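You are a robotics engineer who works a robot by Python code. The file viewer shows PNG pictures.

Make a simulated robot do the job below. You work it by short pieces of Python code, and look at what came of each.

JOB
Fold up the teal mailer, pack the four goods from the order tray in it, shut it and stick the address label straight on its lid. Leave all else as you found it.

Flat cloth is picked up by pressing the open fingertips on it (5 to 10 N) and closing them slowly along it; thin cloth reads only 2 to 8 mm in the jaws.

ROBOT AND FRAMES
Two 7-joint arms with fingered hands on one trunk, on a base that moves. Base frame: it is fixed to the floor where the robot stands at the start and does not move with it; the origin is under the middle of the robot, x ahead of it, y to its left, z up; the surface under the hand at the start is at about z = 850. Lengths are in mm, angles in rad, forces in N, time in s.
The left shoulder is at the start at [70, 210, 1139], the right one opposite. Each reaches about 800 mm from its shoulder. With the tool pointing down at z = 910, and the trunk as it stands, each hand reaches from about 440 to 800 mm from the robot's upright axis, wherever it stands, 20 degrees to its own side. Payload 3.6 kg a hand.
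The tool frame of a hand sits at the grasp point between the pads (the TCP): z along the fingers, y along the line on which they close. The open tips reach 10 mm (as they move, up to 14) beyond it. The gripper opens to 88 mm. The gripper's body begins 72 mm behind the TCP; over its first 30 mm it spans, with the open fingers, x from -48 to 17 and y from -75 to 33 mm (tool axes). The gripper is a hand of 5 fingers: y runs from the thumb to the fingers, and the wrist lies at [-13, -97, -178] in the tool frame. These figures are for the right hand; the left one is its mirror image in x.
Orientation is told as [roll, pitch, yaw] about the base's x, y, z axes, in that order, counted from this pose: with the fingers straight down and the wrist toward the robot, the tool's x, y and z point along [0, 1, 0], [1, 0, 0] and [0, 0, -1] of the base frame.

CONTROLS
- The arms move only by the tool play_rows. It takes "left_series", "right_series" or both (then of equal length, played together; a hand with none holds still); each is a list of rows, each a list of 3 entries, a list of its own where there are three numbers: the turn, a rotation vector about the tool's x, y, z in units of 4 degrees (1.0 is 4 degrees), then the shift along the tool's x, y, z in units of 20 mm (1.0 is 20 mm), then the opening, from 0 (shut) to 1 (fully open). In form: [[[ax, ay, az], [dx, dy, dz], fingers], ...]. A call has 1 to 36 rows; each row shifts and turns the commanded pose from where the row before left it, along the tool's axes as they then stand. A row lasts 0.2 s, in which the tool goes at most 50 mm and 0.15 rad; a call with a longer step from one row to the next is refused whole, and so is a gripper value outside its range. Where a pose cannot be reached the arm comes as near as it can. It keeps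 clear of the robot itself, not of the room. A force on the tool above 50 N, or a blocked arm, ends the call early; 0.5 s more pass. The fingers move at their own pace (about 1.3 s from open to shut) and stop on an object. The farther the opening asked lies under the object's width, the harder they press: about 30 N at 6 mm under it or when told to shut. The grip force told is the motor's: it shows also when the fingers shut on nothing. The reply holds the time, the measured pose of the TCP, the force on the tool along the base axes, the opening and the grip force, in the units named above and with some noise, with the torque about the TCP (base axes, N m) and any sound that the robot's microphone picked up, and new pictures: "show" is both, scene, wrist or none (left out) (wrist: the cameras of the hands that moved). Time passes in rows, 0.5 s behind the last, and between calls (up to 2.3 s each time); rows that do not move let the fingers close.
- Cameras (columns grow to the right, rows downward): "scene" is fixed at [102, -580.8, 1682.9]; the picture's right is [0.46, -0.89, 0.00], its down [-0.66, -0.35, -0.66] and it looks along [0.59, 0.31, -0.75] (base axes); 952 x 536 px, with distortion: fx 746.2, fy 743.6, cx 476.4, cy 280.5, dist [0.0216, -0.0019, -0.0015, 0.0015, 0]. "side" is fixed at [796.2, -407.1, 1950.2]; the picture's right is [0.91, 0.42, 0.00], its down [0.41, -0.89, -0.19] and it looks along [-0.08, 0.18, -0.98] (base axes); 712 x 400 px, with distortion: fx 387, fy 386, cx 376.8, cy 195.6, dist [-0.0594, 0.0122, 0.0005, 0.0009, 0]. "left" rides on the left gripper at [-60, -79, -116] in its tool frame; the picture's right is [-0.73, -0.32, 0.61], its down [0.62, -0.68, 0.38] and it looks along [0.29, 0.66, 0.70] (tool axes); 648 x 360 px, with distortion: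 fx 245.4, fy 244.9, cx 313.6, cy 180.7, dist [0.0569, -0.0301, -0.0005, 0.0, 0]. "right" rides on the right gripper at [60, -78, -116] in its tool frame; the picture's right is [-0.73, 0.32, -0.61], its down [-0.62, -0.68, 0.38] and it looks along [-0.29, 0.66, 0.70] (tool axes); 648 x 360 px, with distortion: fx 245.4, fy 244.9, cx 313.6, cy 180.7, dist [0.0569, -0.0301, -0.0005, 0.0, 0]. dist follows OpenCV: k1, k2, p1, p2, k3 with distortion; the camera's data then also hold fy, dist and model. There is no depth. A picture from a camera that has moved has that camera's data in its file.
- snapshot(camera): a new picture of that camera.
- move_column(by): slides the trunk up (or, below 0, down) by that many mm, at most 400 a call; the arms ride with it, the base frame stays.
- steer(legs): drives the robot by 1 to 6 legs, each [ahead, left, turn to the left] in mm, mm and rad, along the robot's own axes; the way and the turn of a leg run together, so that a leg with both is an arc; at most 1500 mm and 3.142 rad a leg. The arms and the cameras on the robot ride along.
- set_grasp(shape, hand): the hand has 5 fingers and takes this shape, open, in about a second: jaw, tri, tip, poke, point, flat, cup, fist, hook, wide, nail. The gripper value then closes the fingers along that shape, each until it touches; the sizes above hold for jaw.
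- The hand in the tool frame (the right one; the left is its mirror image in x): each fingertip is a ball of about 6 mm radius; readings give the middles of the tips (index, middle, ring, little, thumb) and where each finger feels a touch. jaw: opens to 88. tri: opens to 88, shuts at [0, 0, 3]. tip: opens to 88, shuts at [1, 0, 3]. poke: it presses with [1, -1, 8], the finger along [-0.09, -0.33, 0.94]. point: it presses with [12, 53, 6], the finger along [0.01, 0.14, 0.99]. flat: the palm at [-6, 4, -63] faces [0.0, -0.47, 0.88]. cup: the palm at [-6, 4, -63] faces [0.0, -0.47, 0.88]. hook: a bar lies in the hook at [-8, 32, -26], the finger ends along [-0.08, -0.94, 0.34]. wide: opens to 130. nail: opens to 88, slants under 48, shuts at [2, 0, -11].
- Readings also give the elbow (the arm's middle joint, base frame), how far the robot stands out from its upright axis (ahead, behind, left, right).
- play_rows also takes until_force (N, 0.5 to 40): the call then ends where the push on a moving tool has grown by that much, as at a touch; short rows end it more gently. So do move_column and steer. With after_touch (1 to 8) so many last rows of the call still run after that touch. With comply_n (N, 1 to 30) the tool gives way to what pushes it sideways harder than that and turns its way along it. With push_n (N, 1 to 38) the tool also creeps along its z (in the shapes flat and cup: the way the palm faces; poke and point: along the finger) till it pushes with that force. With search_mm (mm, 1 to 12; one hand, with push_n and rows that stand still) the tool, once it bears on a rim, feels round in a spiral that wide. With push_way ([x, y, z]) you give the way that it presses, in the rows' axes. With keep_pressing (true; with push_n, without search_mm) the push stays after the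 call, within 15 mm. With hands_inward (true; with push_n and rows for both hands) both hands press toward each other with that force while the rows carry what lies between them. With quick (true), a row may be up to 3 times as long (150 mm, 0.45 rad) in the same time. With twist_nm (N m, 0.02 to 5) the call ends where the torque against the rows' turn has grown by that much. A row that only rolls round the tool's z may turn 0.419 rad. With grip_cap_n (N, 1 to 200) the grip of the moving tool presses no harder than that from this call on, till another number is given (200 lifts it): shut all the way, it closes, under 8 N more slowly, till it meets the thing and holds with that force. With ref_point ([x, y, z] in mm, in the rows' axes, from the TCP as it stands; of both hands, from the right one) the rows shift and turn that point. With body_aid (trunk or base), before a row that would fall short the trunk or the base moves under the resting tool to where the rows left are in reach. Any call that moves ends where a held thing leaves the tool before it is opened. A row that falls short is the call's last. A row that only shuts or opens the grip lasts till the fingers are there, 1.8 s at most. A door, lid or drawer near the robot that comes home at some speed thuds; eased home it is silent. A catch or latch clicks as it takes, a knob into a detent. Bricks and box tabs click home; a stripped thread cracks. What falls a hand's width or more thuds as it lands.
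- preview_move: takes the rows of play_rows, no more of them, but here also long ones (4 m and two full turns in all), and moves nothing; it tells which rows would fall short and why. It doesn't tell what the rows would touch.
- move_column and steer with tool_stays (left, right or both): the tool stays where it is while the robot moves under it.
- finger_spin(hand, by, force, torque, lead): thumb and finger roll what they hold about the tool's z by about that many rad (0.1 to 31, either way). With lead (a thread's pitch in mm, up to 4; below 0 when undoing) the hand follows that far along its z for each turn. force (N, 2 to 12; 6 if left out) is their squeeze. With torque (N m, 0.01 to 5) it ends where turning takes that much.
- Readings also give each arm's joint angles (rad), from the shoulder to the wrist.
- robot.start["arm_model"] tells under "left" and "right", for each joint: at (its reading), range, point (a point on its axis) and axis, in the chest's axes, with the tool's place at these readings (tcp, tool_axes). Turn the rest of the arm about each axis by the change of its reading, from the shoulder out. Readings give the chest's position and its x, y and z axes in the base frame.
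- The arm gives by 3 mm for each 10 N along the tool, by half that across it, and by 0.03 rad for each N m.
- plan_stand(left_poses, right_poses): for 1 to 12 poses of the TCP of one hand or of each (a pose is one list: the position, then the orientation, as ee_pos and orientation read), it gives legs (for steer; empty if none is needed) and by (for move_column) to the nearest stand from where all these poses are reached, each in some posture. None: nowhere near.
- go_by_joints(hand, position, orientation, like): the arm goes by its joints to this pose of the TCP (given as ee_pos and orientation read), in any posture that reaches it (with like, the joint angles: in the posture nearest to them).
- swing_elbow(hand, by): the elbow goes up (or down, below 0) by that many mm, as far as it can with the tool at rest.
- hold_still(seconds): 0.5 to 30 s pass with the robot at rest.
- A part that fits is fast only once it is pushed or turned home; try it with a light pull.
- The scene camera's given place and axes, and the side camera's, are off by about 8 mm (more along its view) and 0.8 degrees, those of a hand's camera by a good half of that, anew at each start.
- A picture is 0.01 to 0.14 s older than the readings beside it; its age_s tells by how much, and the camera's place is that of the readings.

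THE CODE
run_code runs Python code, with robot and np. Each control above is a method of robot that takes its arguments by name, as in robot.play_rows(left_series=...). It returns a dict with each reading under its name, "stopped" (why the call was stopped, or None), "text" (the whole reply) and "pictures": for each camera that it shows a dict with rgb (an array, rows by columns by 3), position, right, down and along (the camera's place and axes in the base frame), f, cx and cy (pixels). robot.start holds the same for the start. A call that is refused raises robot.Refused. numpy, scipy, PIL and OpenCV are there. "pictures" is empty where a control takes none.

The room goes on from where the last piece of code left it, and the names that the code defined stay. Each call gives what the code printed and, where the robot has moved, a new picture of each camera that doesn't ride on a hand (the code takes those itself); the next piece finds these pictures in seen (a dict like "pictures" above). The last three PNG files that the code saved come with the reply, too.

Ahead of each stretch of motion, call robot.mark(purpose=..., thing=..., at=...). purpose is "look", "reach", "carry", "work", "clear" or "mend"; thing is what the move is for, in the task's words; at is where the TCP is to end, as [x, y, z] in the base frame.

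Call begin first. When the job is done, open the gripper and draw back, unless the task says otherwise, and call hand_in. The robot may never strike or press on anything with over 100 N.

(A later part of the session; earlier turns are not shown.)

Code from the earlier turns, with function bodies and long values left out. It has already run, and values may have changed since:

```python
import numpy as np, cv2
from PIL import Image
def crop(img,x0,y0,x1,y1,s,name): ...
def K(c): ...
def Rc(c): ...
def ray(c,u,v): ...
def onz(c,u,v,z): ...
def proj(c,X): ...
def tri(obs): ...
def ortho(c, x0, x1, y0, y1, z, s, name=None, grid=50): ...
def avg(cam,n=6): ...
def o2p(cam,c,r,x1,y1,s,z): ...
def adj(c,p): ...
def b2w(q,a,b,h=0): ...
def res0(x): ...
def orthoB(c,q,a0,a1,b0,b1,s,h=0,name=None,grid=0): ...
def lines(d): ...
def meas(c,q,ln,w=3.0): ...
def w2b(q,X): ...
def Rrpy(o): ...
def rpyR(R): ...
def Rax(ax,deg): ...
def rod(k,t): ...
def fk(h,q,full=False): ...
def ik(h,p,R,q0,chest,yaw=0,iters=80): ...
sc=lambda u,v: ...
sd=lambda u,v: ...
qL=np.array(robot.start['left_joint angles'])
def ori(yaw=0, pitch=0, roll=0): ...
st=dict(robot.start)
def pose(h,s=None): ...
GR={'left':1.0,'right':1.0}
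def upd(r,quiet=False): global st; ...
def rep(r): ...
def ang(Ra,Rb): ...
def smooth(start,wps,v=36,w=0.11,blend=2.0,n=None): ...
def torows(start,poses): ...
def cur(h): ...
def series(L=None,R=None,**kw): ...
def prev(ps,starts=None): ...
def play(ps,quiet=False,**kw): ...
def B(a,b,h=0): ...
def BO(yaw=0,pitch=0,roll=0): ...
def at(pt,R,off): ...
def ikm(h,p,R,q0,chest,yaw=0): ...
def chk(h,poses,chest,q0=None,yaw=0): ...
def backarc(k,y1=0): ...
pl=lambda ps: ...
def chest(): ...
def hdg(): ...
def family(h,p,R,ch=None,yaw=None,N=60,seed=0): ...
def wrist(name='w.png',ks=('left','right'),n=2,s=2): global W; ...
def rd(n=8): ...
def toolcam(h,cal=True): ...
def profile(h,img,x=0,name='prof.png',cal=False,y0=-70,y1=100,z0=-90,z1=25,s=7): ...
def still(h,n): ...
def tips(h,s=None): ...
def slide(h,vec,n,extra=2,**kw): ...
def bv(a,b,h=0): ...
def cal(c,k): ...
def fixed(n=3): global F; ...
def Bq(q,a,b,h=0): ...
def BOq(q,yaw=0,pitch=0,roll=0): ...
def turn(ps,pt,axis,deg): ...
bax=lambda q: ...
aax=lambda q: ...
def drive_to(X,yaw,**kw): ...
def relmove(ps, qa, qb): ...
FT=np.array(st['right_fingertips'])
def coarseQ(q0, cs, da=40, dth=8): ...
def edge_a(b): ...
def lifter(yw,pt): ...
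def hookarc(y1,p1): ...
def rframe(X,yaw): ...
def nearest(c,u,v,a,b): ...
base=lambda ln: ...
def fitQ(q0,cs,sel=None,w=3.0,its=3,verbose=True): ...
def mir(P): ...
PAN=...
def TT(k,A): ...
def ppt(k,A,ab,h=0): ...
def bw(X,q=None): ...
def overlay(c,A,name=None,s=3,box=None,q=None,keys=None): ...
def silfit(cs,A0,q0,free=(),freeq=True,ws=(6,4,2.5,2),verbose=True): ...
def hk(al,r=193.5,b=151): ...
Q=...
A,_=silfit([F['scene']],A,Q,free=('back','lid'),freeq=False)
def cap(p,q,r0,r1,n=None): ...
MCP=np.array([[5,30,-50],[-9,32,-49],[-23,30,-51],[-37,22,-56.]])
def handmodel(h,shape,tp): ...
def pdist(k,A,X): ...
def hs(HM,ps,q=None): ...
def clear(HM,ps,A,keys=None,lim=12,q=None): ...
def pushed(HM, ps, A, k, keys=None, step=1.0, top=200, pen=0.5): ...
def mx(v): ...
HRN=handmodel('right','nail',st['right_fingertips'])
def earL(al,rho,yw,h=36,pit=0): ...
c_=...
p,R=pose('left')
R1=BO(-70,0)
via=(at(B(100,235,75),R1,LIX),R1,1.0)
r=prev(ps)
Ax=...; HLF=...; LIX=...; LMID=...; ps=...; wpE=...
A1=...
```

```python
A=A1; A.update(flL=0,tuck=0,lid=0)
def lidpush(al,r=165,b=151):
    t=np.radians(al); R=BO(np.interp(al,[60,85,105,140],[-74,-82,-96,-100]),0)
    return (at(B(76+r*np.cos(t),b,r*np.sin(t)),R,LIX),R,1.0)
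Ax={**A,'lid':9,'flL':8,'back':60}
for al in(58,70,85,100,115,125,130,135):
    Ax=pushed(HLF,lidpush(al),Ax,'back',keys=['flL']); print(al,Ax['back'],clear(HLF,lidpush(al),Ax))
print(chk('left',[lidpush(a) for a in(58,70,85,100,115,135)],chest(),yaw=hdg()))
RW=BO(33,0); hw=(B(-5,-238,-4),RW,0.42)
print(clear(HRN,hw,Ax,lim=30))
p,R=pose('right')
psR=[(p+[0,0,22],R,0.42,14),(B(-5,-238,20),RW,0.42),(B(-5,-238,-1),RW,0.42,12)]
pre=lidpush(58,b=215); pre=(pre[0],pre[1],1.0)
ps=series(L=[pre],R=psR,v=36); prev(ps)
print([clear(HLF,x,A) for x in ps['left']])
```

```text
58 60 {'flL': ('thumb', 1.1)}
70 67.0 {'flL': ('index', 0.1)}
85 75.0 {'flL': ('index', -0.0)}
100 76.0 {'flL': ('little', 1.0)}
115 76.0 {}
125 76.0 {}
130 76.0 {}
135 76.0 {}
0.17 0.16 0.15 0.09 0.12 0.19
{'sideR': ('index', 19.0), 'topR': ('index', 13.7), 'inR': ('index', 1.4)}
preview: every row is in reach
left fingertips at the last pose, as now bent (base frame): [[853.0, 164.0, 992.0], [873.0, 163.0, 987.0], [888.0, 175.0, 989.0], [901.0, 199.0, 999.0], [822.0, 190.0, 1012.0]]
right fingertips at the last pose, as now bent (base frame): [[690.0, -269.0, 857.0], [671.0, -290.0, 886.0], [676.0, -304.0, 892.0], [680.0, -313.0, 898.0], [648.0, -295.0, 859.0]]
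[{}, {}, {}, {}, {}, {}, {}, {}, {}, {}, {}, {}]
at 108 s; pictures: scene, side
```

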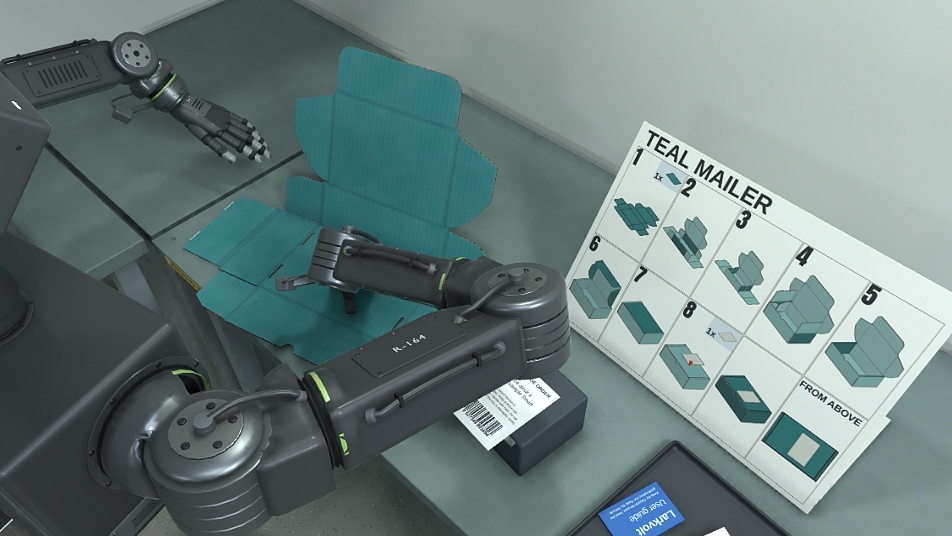

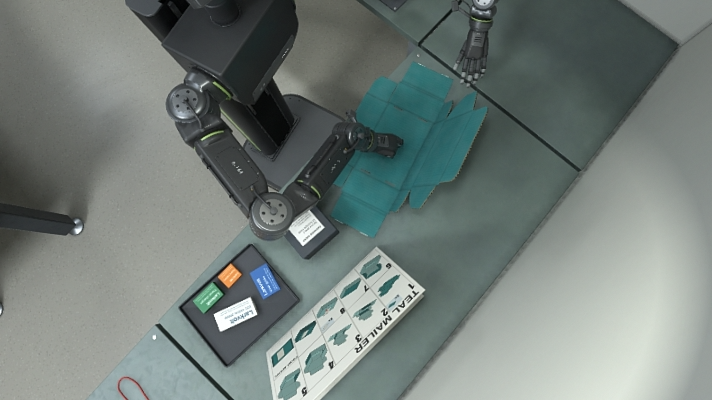

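```python
robot.mark(purpose='reach',thing='teal mailer',at=lidpush(58,b=156)[0].tolist())
play(ps,True)
upd(robot.play_rows(right_series=still('right',4),push_n=10,keep_pressing=True))
wp=[(*lidpush(58,b=158),20),lidpush(66,b=155)]+[lidpush(a,b=153) for a in range(75,131,5)]+[lidpush(133,b=153)]
ps=series(L=wp,v=18,blend=1.3)
Ax={**A,'lid':0,'flL':0}
for i,p_ in enumerate(smooth(cur('left'),wp,v=2,blend=1.3)):
    if Ax['back']>75: Ax.update(lid=min(9,Ax['lid']+.5),flL=min(8,Ax['flL']+.5))
    Ax=pushed(HLF,p_,Ax,'back',keys=['flL'])
    if i%10==0: print(Ax['back'],clear(HLF,p_,Ax),clear((HLF[0][HLF[1]=='thumb'],HLF[1][HLF[1]=='thumb']),p_,Ax))
print(Ax['back'],clear(HRN,cur('right'),Ax,lim=30)); prev(ps)
```

```text
t 113.1 stopped: None
  L [842.5, 244.1, 973.2] box [152.2 294.5 120.8] rpy [  0.    0.1 -75.5] F [-0.4, -0.1, -0.8] w 0.1 g 0.0
  R [669.2, -281.6, 848.3] box [  -4.8 -236.3   -4.1] rpy [ 0.2  0.5 31.1] F [-1.1, -0.6, 10.2] w 39.9 g 0.1
   | left_mean force: [-0.03, -0.14, 0.13]
   | right_mean force: [-0.66, -0.35, 9.44]
   | right_still pressing with: 10
   | right_touch: [[4.2, 21.7, -5.3], -, -, -, -]
   | right joints allow a turn about the tool's z of: [2.618, -0.175]
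69.29721171717988 {} {}
69.29721171717988 {'flL': ('index', 0.9)} {}
75.29721171717988 {'flL': ('index', -0.2)} {}
78.29721171717988 {'flL': ('index', 1.3)} {}
84.29721171717988 {'flL': ('index', 0.3)} {'flL': ('thumb', 10.8)}
95.29721171717988 {'flL': ('index', 2.1)} {'flL': ('thumb', 6.9)}
103.29721171717988 {'flL': ('index', -0.4)} {'flL': ('thumb', 7.8)}
111.29721171717988 {'flL': ('index', 1.9)} {'flL': ('thumb', 8.7)}
118.29721171717988 {'flL': ('index', 1.3)} {'flL': ('thumb', 10.1)}
125.29721171717988 {'flL': ('index', 0.8)} {'flL': ('thumb', 11.9)}
128.2972117171799 {'beR': ('index', 20.1), 'sideR': ('index', 17.4), 'topR': ('index', 12.2), 'inR': ('index', 1.1)}
preview: every row is in reach
left fingertips at the last pose, as now bent (base frame): [[651.0, 111.0, 970.0], [666.0, 97.0, 969.0], [685.0, 100.0, 973.0], [708.0, 115.0, 983.0], [632.0, 146.0, 993.0]]
at 113 s; pictures: scene, side
```

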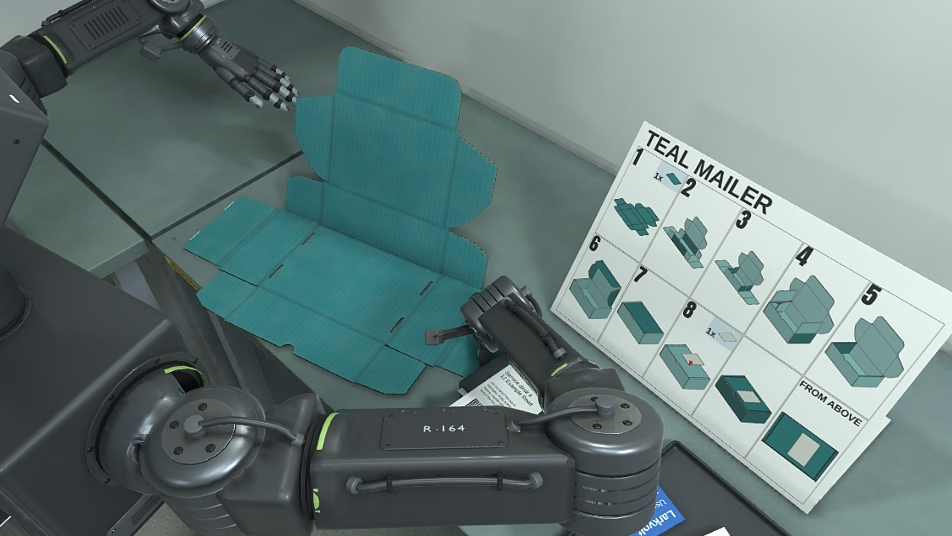

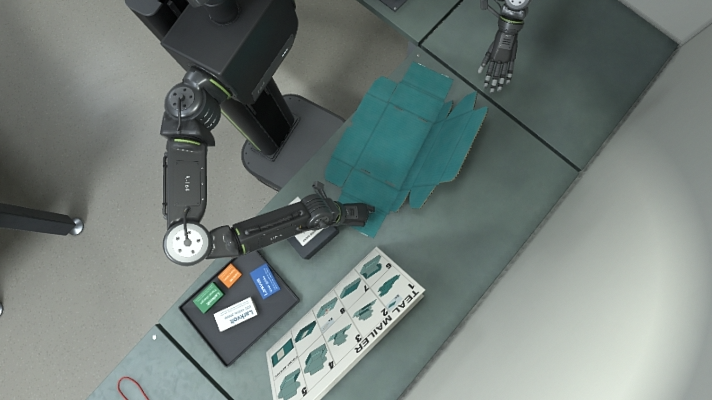

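```python
robot.mark(purpose='work',thing='teal mailer',at=wp[-1][0].tolist())
ps['left']+=[ps['left'][-1]]*3
play(ps); fixed()
A1,q=silfit([F['scene'],F['side']],{**A,'back':128,'lid':9,'flL':8},Q,free=('back','lid','flL','tuck'),ws=(12,8,5,3,2))
overlay(F['scene'],A1,'s.png',s=3)
robot.mark(purpose='clear',thing='teal mailer',at=lidpush(78,b=153)[0].tolist())
ps=series(L=[lidpush(a,b=153) for a in range(125,74,-10)],v=24,blend=1.3); ps['left']+=[ps['left'][-1]]*3
play(ps); fixed()
for b0 in(80,92): A2,q=silfit([F['scene']],{**A,'back':b0},Q,free=('back','lid','flL','tuck'),ws=(12,8,5,3,2))
overlay(F['scene'],A2,'s2.png',s=3)
```

```text
t 118.0 stopped: None
  L [675.0, 185.7, 952.6] box [-13.4 231.  100.2] rpy [   0.1   -0.1 -101. ] F [0.3, 0.3, 2.1] w 0.1 g 0.1
  R [668.7, -283.2, 848.6] box [  -5.3 -237.9   -3.8] rpy [ 0.2  0.4 31.1] F [-3.2, -0.5, 9.8] w 38.6 g 0.1
   | left_mean force: [0.45, 0.11, 1.16]
   | left_touch: [[-13.5, 82.2, -17.0], -, -, -, -]
   | right_mean force: [-2.73, -1.12, 9.39]
   | right_still pressing with: 10
   | right_touch: [[4.7, 23.4, -4.4], -, -, -, -]
   | left joints allow a turn about the tool's z of: [0.698, -3.142]
[404, 232] pts, mad 0.29 [681.3 -45.5] -1.86 {'back': 126.0, 'lid': 11.0, 'flL': 15.2, 'tuck': 0.3}
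t 120.2 stopped: None
  L [800.4, 185.9, 990.5] box [111.9 235.  138.1] rpy [ -0.1   0.2 -81. ] F [0.2, -0.3, -0.4] w 0.1 g 0.1
  R [668.8, -283.1, 848.7] box [  -5.2 -237.8   -3.7] rpy [ 0.2  0.4 31.1] F [-2.9, 0.4, 8.7] w 38.7 g 0.0
   | left_mean force: [0.15, -0.07, -0.05]
   | right_mean force: [-2.95, -0.44, 9.19]
   | right_still pressing with: 10
   | right_touch: [[4.0, 22.7, -4.3], -, -, -, -]
   | left joints allow a turn about the tool's z of: [0.349, -2.793]
[289] pts, mad 0.19 [681.1 -45.4] -1.71 {'back': 91.3, 'lid': 1.2, 'flL': 1.6, 'tuck': -0.2}
[289] pts, mad 0.19 [681.1 -45.4] -1.71 {'back': 91.3, 'lid': 1.2, 'flL': 1.6, 'tuck': -0.2}
at 120 s; pictures: scene, side, s.png, s2.png
```

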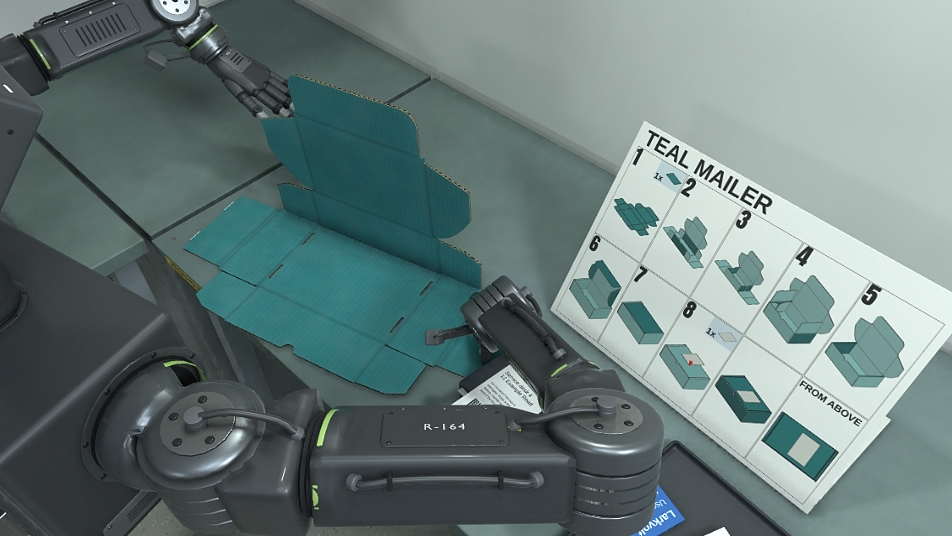

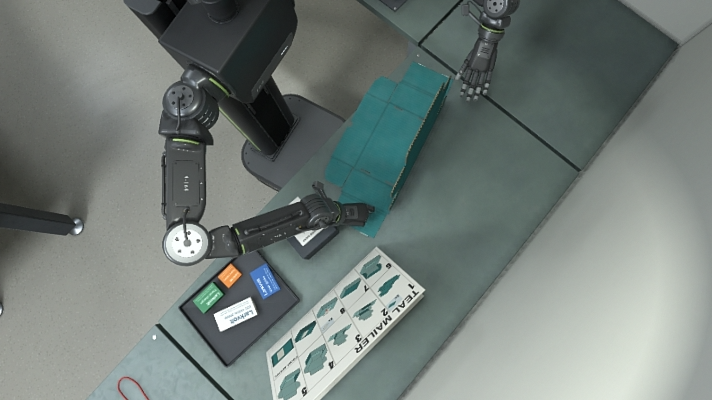

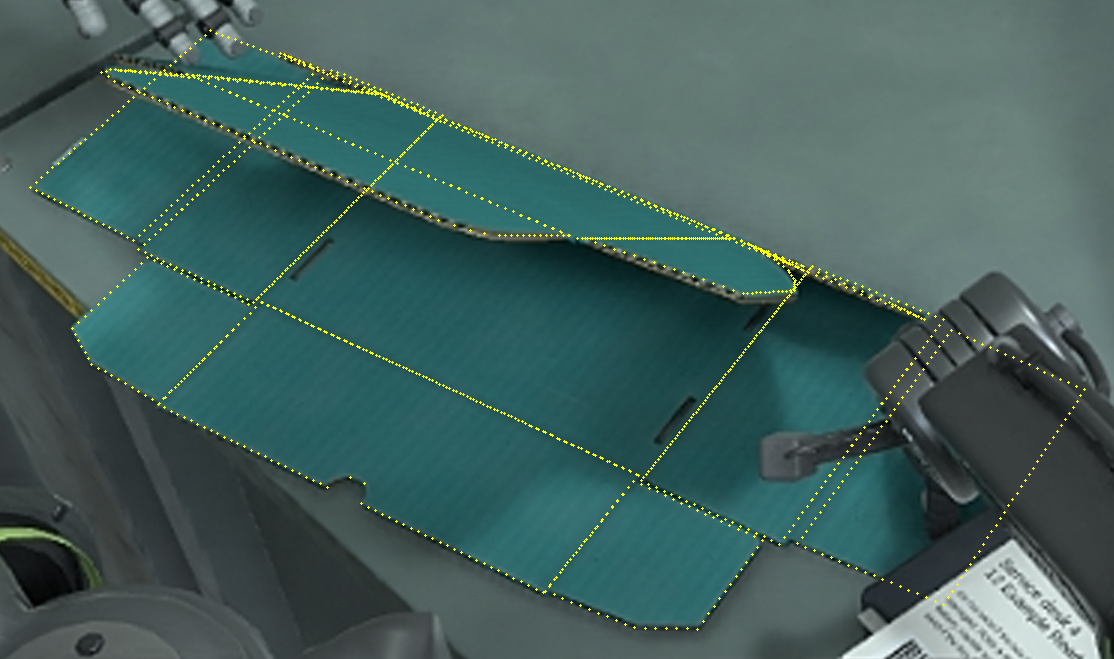

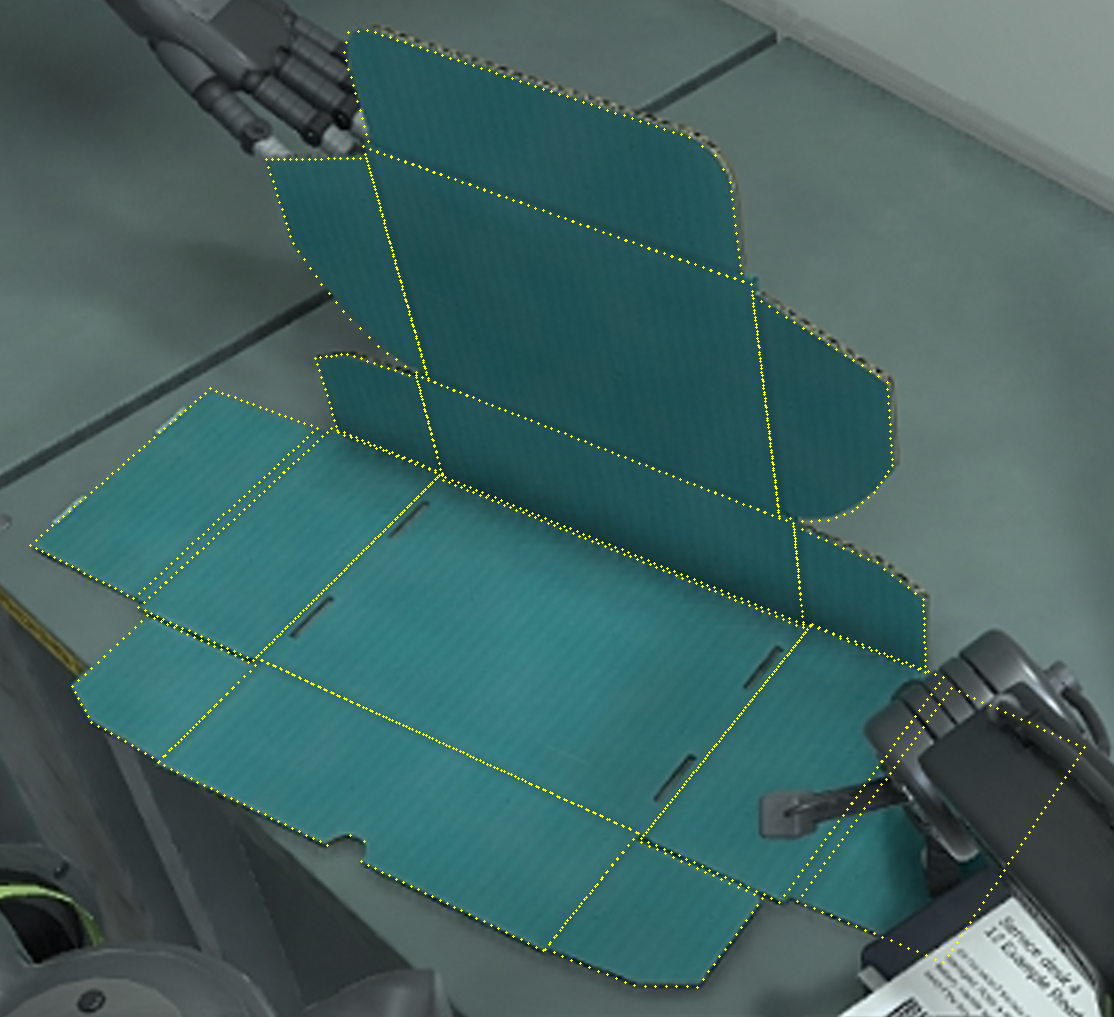

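```python
A=A2; A.update(tuck=0)
def earL(al,rho,yw,h=36,pit=0): 
    t=np.radians(al); R=BO(yw,pit); return (at(B(76-rho*np.sin(t),114.5+rho*np.cos(t),h),R,LIX),R,1.0)
R2=BO(-86,0)
wpE=[(at(B(108,168,120),R2,LIX),R2,1.0,25),(at(B(100,169,45),R2,LIX),R2,1.0,30),(*earL(-14,56,-90),12),earL(0,54,-92),earL(25,54,-88),earL(50,54,-82),earL(75,56,-74),earL(95,58,-65),earL(111,58,-56)]
def sim(HM,h,wp,A,k,keys=None,every=12,v=2,ignore=()):
    Ax=dict(A); worst={}
    for i,p_ in enumerate(smooth(cur(h),[w[:3] for w in wp],v=v,w=.01,blend=6)):
        if k: Ax=pushed(HM,p_,Ax,k,keys)
        for kk,(n,d) in clear(HM,p_,Ax).items():
            if kk not in (keys or [k]) and d<worst.get(kk,(0,99))[1]: worst[kk]=(n,d,i)
    print('final',k and Ax[k],clear(HM,p_,Ax),'nearest others',worst); return Ax
Ax=sim(HLF,'left',wpE,A,'beL')
ps=series(L=wpE,v=14,blend=1.2); r=prev(ps)
```

```text
final 124.0 {'beL': ('middle', -0.1)} nearest others {}
preview: every row is in reach
left fingertips at the last pose, as now bent (base frame): [[708.0, 45.0, 892.0], [728.0, 49.0, 887.0], [740.0, 64.0, 891.0], [745.0, 90.0, 901.0], [670.0, 60.0, 911.0]]
at 120 s; pictures: scene, side
```

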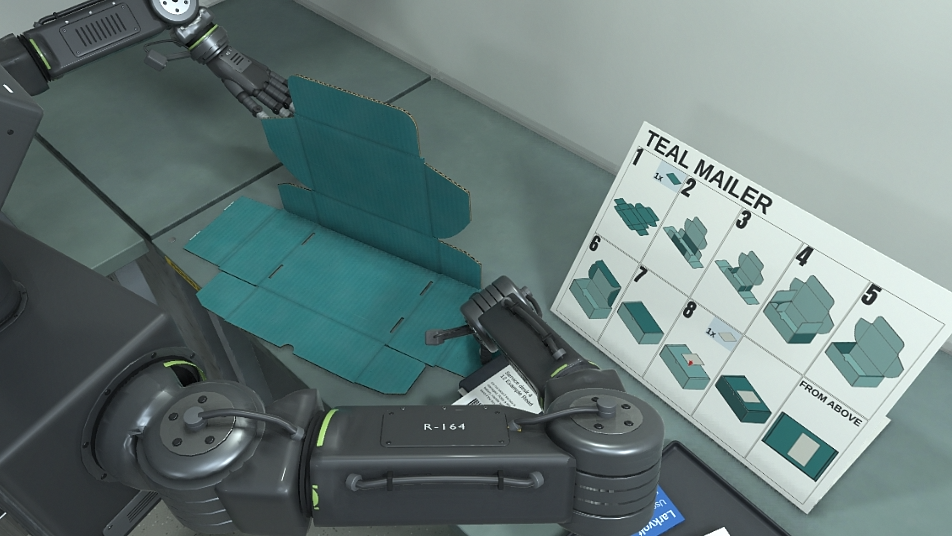

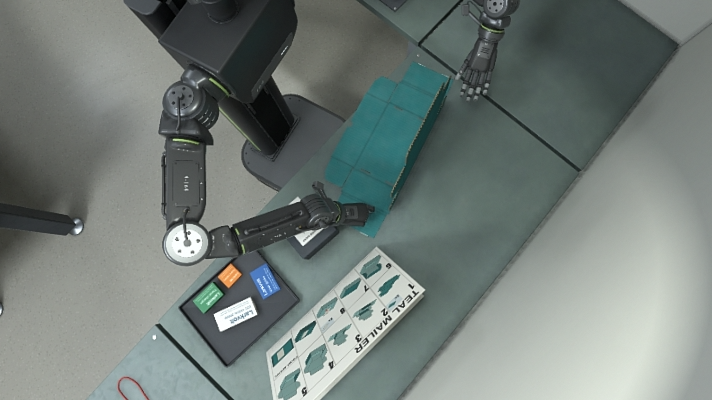

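```python
robot.mark(purpose='work',thing='teal mailer',at=wpE[-1][0].tolist())
ps['left']+=[ps['left'][-1]]*2
play(ps); fixed()
A1,q=silfit([F['scene'],F['side']],{**A,'beL':124},Q,free=('back','lid'),ws=(8,5,3,2))
i1=overlay(F['scene'],A1,s=5,box=(230,150,380,290),keys=['beL','back','base'])
robot.mark(purpose='clear',thing='teal mailer',at=earL(60,75,-60)[0].tolist())
play(series(L=[earL(90,60,-60),earL(62,70,-60,42)],v=16,blend=1.2),True); fixed()
A2,q=silfit([F['scene'],F['side']],{**A,'beL':89},Q,free=('back','lid'),ws=(8,5,3,2))
i2=overlay(F['scene'],A2,s=5,box=(230,150,380,290),keys=['beL','back','base'])
Image.fromarray(np.hstack([i1,i2])).save('s.png')
```

```text
t 124.3 stopped: None
  L [671.9, 120.3, 871.0] box [-14.5 165.5  18.6] rpy [ -0.1  -0.3 -57.4] F [-0.4, 1.6, -0.3] w 80.9 g 0.1
  R [669.1, -283.0, 848.8] box [  -4.9 -237.7   -3.6] rpy [ 0.1  0.3 31. ] F [-1.3, -1.0, 11.2] w 38.2 g 0.2
   | left_mean force: [0.0, 1.79, -0.23]
   | left_touch: [-, [12.2, 96.0, -14.9], -, -, -]
   | right_mean force: [-1.42, -1.18, 10.93]
   | right_still pressing with: 10
   | right_touch: [[4.4, 22.1, -4.1], -, -, -, -]
   | left joints allow a turn about the tool's z of: [2.269, -2.793]
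[268, 486] pts, mad 0.49 [679.8 -45.3] -1.59 {'back': 84.1, 'lid': 2.9}
[260, 397] pts, mad 0.43 [679.3 -45.1] -1.55 {'back': 82.7, 'lid': 4.0}
at 126 s; pictures: scene, side, s.png
```

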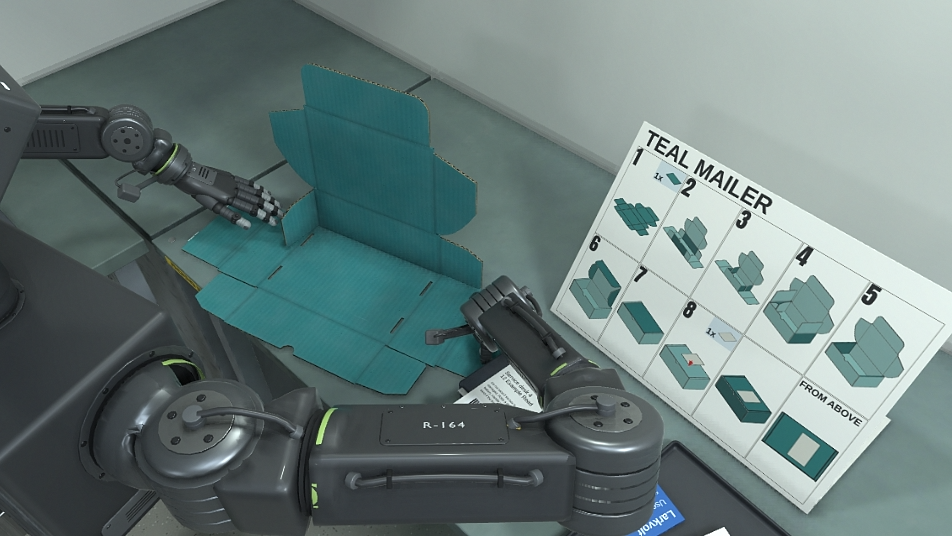

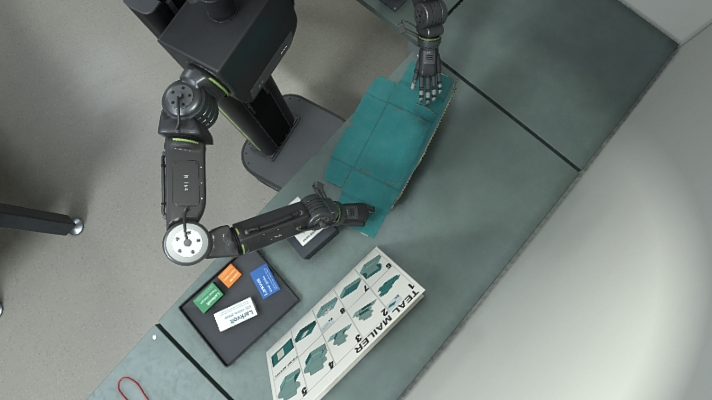

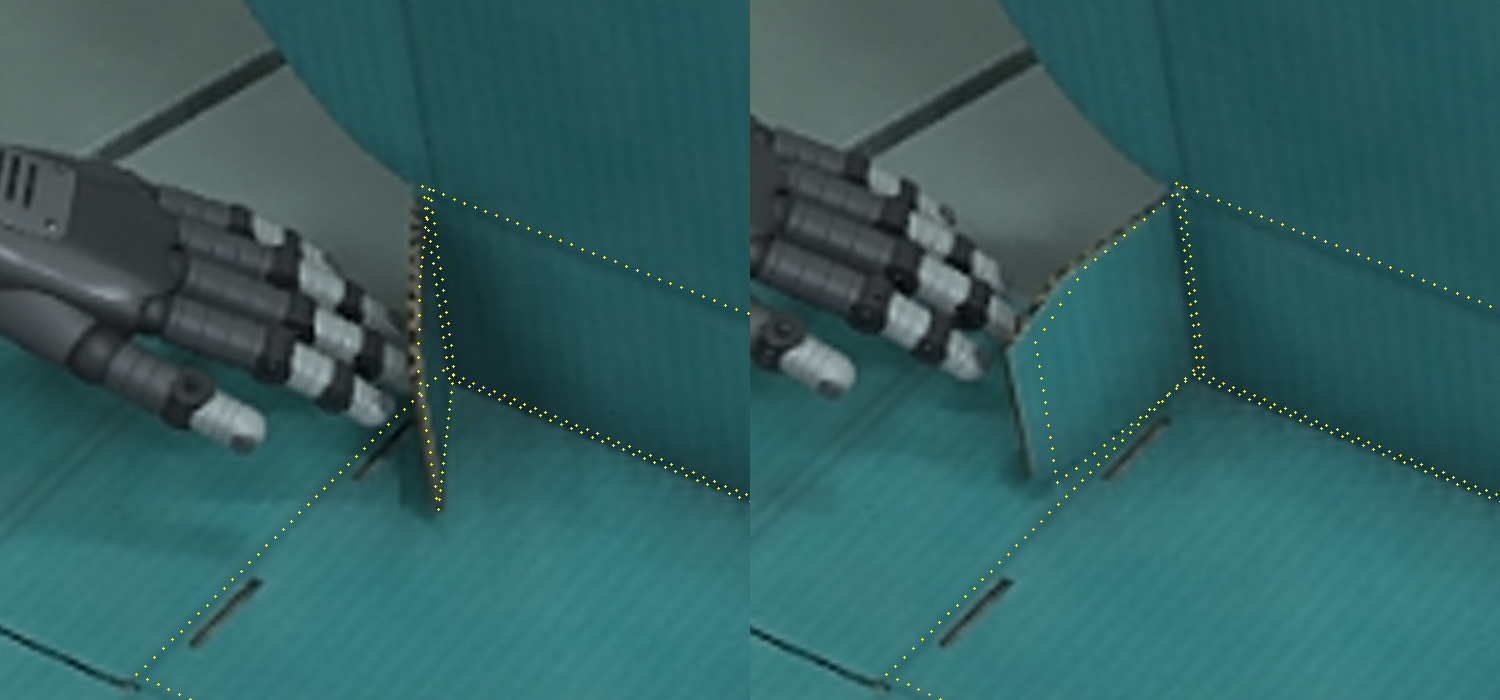

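```python
A.update(beL=82)
A,_=silfit([F['scene']],A,Q,free=('back','lid'),freeq=False)
print(st['time_s'])
# front wall: middle fingertip under the overhanging left end, then round the crease
def frontL(al,r,b,yw=-25,pit=0):
    t=np.radians(al); R=BO(yw,pit); return (at(B(-76-r*np.cos(t),b,-1.2+r*np.sin(t)),R,LMID),R,1.0)
print([(b,round(edge_a(b),1)) for b in(60,80,100,114,130)])
wpF=[frontL(-8,73,100),frontL(0,71,100),frontL(10,68,98),frontL(25,62,92),frontL(45,60,85),frontL(70,60,80),frontL(90,60,80),frontL(110,61,80,-25,-8),frontL(127,62,80,-25,-15)]
for X,dz in(((100,-45),0),((100,-45),60),((125,-45),60),((125,-45),110)):
    ch=np.r_[X[0]+3,X[1],1139+dz]
    print(X,dz,chk('left',wpF,ch,qL,yaw=Q[2]),'| hold',chk('right',[(B(18,-40,-4),BO(65))],ch,yaw=Q[2]),'| pinch',chk('left',[(B(-10,114,35),BO(-90)),(B(-10,90,110),BO(-90))],ch,qL,yaw=Q[2]),'| wing',chk('left',[(at(B(-45,255,8),BO(-70),LMID),BO(-70)),(at(B(-30,120,140),BO(-80),LMID),BO(-80))],ch,qL,yaw=Q[2]))
Ax=dict(A); 
for p_ in smooth(wpF[0],wpF[1:],v=1.5,w=.01,blend=2):
    Ax=pushed(HLF,p_,Ax,'front')
    if int(Ax['front'])%15==0: print(Ax['front'],clear(HLF,p_,Ax))
print(Ax['front'],clear(HRN,(B(18,-40,-4),BO(65)),Ax,lim=30))
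```

```text
[248] pts, mad 0.41 [681.3 -45.6] -1.77 {'back': 86.9, 'lid': -1.2}
125.9
[(60, np.float64(-154.4)), (80, np.float64(-149.2)), (100, np.float64(-144.1)), (114, np.float64(-140.5)), (130, np.float64(-136.4))]
(100, -45) 0 0.00 (6) (9) (4) 0.01 0.08 0.14 0.10 0.05 | hold 0.69 | pinch 0.26 0.21 | wing 0.41 0.22
(100, -45) 60 0.14 0.12 0.10 0.10 0.11 0.16 0.22 0.30 0.29 | hold 0.76 | pinch 0.33 0.27 | wing 0.49 0.31
(125, -45) 60 0.07 0.05 0.03 0.03 0.03 0.08 0.14 0.26 0.27 | hold 0.76 | pinch 0.38 0.31 | wing 0.55 0.34
(125, -45) 110 0.22 0.19 0.17 0.15 0.15 0.18 0.23 0.29 0.28 | hold 0.76 | pinch 0.43 0.36 | wing 0.60 0.42
15.0 {'front': ('middle', 0.2), 'feL': ('ring', -1.6)}
30.0 {'front': ('ring', 0.5), 'feL': ('little', -0.7)}
45.0 {'front': ('ring', -0.0), 'feL': ('little', 0.0)}
60.0 {'front': ('ring', 0.1), 'feL': ('little', 3.6)}
75.0 {'front': ('ring', 0.0), 'feL': ('little', 6.7)}
90.0 {'front': ('ring', -0.2), 'feL': ('ring', 9.2)}
105.0 {'front': ('middle', -0.4), 'feL': ('ring', 9.4)}
120.0 {'front': ('middle', -0.1), 'feL': ('ring', 9.9)}
134.0 {'base': ('index', 1.4), 'front': ('thenar', 11.7), 'back': ('little', 8.8), 'lid': ('palm', 16.0)}
at 126 s; pictures: none, as the robot has not moved
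```

```python
robot.mark(purpose='reach',thing='teal mailer',at=frontL(-8,75,110)[0].tolist())
upd(robot.move_column(by=85),True)
drive_to(np.array([112,-45]),Q[2])
RH=BO(65,0)
def midL(a,b,h,yw=-25,pit=0): R=BO(yw,pit); return (at(B(a,b,h),R,LMID),R,1.0)
wl=[midL(-165,125,75),midL(-170,118,10),(*midL(-165,116,-12),14)]
wr=[(B(-10,-80,75),BO(55),0.42),(B(18,-40,30),RH,0.42),(B(18,-40,-1),RH,0.42,14)]
ps=series(L=wl,R=wr,v=30); r=prev(ps)
print([clear(HLF,x,A) for x in ps['left']],[clear(HRN,x,A) for x in ps['right']])
if 'every row' in r['text']:
    play(ps,True)
    upd(robot.play_rows(right_series=still('right',4),push_n=14,keep_pressing=True))
    fixed(); A,Q=silfit([F['scene']],A,Q,free=('back','lid')); print(tips('left'))
    wrist(ks=('left',)); Image.fromarray(overlay(cal(W['left'],'left'),A,s=2,box=(0,0,648,360))).save('w.png')
```

```text
t 129.4 stopped: None
  L [574.9, 191.1, 957.5] box [-113.6  233.3  105.1] rpy [ -0.1   0.6 -59.5] F [-0.9, -0.1, -0.1] w 80.9 g 0.0
  R [591.4, -268.4, 929.2] box [ -83.  -225.5   76.8] rpy [ 0.1  1.  33.5] F [-0.3, -0.3, 0.2] w 39.5 g 0.1
leg [-90.333  -9.63    0.042] robot [115.0, -43.8, -0.025] aim [112 -45] -0.031
preview: left hand would fall short: row 7 (row 7: joint 4 at its end (1 is at the shoulder); short by 8.0 mm and 0.017 rad; another posture of the arm reaches the last pose; with body_aid the robot looks for a place from which the rows are in reach)
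left fingertips at the last pose, as now bent (base frame): [[506.0, 60.0, 850.0], [522.0, 73.0, 845.0], [524.0, 93.0, 849.0], [515.0, 118.0, 859.0], [466.0, 54.0, 868.0]]
right fingertips at the last pose, as now bent (base frame): [[707.0, -62.0, 863.0], [702.0, -91.0, 891.0], [713.0, -100.0, 899.0], [721.0, -105.0, 904.0], [685.0, -108.0, 864.0]]
[{}, {}, {}, {}, {}, {}, {}, {}, {}, {'front': ('middle', 8.9), 'feL': ('middle', 9.8)}, {'front': ('middle', 8.5), 'feL': ('middle', 9.4)}, {'front': ('middle', 9.8), 'feL': ('ring', 10.3)}] [{}, {}, {}, {}, {}, {}, {}, {}, {}, {'back': ('little', 9.7), 'lid': ('palm', 10.5)}, {'base': ('index', 8.2), 'back': ('little', 9.2)}, {'base': ('index', 4.4), 'back': ('little', 9.0)}]
at 129 s; pictures: scene, side
```

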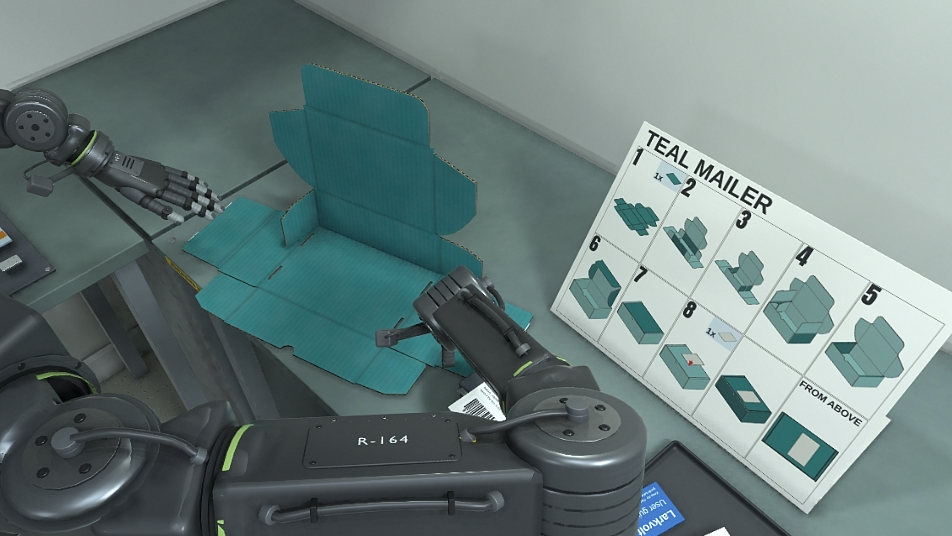

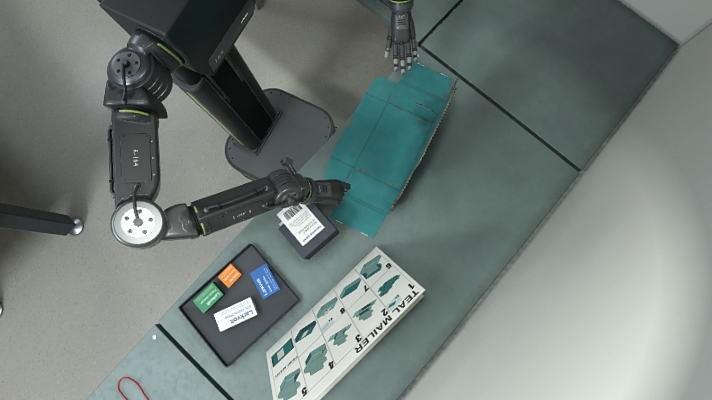

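```python
wl=[midL(-135,140,35,-50),midL(-166,125,15,-36),(*midL(-165,116,-12,-28),14)]
ps=series(L=wl,R=wr,v=30); r=prev(ps)
print([clear(HLF,x,A,lim=7) for x in ps['left']])
if 'every row' in r['text']:
    play(ps,True)
    upd(robot.play_rows(right_series=still('right',4),push_n=14,keep_pressing=True))
    fixed(); A,Q=silfit([F['scene']],A,Q,free=('back','lid')); print(tips('left'))
    W={'left':avg('left',2)}; Image.fromarray(overlay(cal(W['left'],'left'),A,s=2,box=(0,0,648,360))).save('w.png')
```

```text
preview: every row is in reach
left fingertips at the last pose, as now bent (base frame): [[506.0, 61.0, 850.0], [522.0, 74.0, 845.0], [525.0, 93.0, 849.0], [518.0, 119.0, 859.0], [465.0, 57.0, 869.0]]
right fingertips at the last pose, as now bent (base frame): [[707.0, -62.0, 863.0], [702.0, -91.0, 891.0], [713.0, -100.0, 899.0], [721.0, -105.0, 904.0], [685.0, -108.0, 864.0]]
[{}, {}, {}, {}, {}, {}, {}, {}, {}, {'front': ('middle', 6.8), 'feL': ('ring', 6.3)}, {}, {}]
t 134.4 stopped: None
  L [438.8, 110.3, 829.0] box [-247.2  148.3  -23.4] rpy [ -0.2  -0.1 -29.6] F [-0.4, -0.2, -0.1] w 80.9 g 0.1
  R [697.0, -85.1, 847.7] box [ 16.9 -39.   -4.7] rpy [-0.2 -0.3 63.5] F [-0.1, 0.8, 15.4] w 38.2 g 0.0
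   | left_mean force: [-0.1, -0.32, 0.1]
   | right_mean force: [-0.18, -0.32, 11.16]
   | right_still pressing with: 14
   | right_touch: [[4.8, 21.6, -4.2], -, -, -, [-1.8, -21.7, -5.2]]
   | right joints allow a turn about the tool's z of: [0.0, -0.698]
[249] pts, mad 0.28 [679.8 -45.5] -1.31 {'back': 85.7, 'lid': -0.0}
[[-177.6  103.1   -1.9]
 [-162.3  115.9   -6.7]
 [-159.3  134.9   -3.3]
 [-167.6  160.6    7.2]
 [-218.3   98.1   16.8]]
at 134 s; pictures: scene, side, w.png
```

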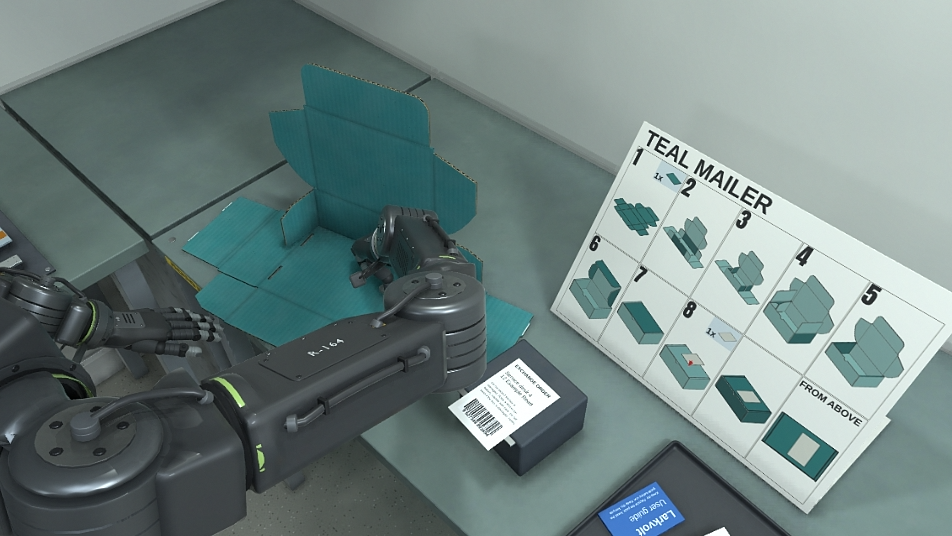

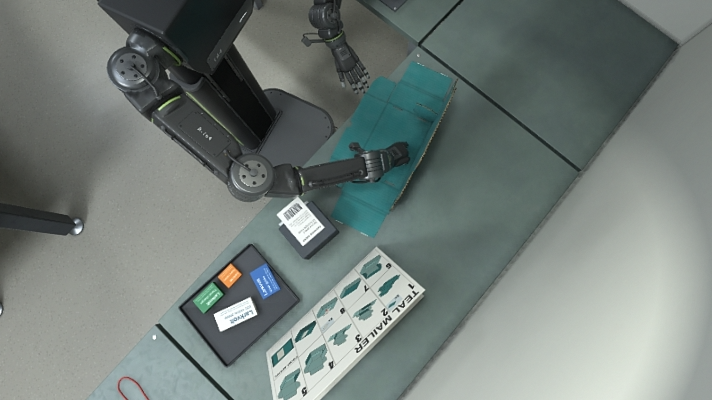

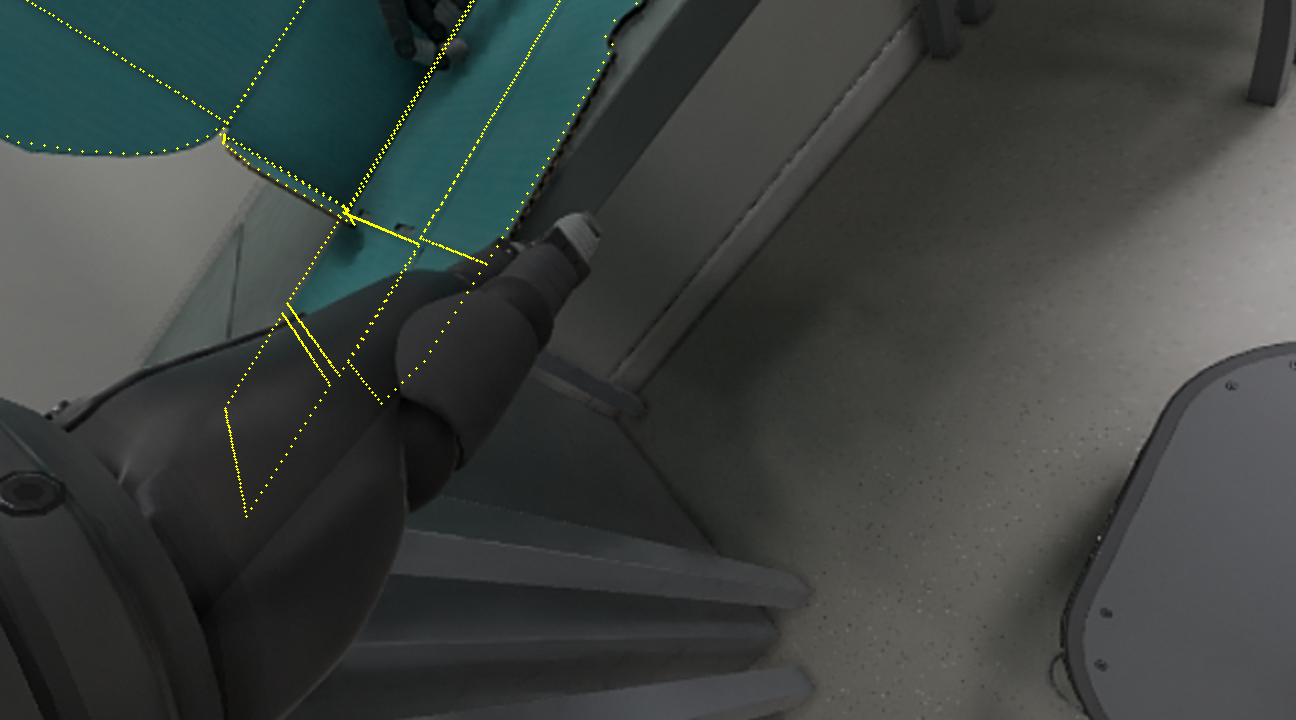

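```python
print(st['left_fingertips'],[(b,round(edge_a(b),1)) for b in(100,110,130)])
HLF=handmodel('left','flat',st['left_fingertips']); LIX=np.array(st['left_fingertips'][0]); LMID=np.array(st['left_fingertips'][1])
wpF=[(*midL(-162,114,-13,-26),6),(*midL(-150,110,-13),6),(*midL(-150,110,5),7),(*frontL(12,67,102),8),frontL(25,62,93),frontL(45,60,85),frontL(70,60,80),frontL(90,60,80),frontL(108,61,80,-25,-8),frontL(122,62,80,-25,-15)]
Ax=sim(HLF,'left',wpF,A,'front')
ps=series(L=wpF,v=13,blend=1.2); r=prev(ps)
if 'every row' in r['text'] and 126<=Ax['front']<=134:
    robot.mark(purpose='work',thing='teal mailer',at=wpF[-1][0].tolist())
    ps['left']+=[ps['left'][-1]]*2
    play(ps); fixed(); print(tips('left')[:3])
    A1,q=silfit([F['scene']],Ax,Q,free=('back','front'),ws=(8,5,3,2))
    overlay(F['scene'],A1,'s.png',s=3)
```

```text
[[-9.9, 81.3, -21.3], [8.7, 88.7, -16.6], [26.8, 82.4, -20.0], [45.5, 62.9, -30.7], [-33.6, 47.9, -40.0]] [(100, np.float64(-142.1)), (110, np.float64(-139.4)), (130, np.float64(-134.1))]
final 129.0 {'front': ('middle', 0.4), 'feL': ('ring', 10.8)} nearest others {'feL': ('ring', -3.8, 30)}
preview: every row is in reach
left fingertips at the last pose, as now bent (base frame): [[626.0, 21.0, 910.0], [640.0, 35.0, 903.0], [643.0, 53.0, 909.0], [637.0, 77.0, 923.0], [591.0, 11.0, 936.0]]
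t 139.3 stopped: None
  L [555.2, 66.6, 910.4] box [-127.1  109.2   58. ] rpy [  0.  15. -27.] F [-4.2, -0.9, 2.2] w 80.9 g 0.1
  R [697.2, -85.1, 848.6] box [ 18.3 -39.2  -3.8] rpy [-0.1 -0.8 63.4] F [1.7, 0.0, 14.2] w 38.5 g 0.1
   | left_mean force: [-4.61, 0.51, 1.29]
   | left_touch: [-, [11.8, 96.1, -15.5], -, -, -]
   | right_mean force: [2.88, 0.08, 14.55]
   | right_still pressing with: 14
   | right_touch: [[4.3, 22.5, -4.2], -, -, -, [0.7, -20.6, -5.4]]
   | left joints allow a turn about the tool's z of: [2.094, -1.92]
[[-55.7  63.9  57.5]
 [-42.8  76.9  49.7]
 [-38.3  98.2  55.9]]
[277] pts, mad 0.30 [681.7 -44.8] -2.39 {'back': 85.7, 'front': 238.7}
at 139 s; pictures: scene, side, s.png
```

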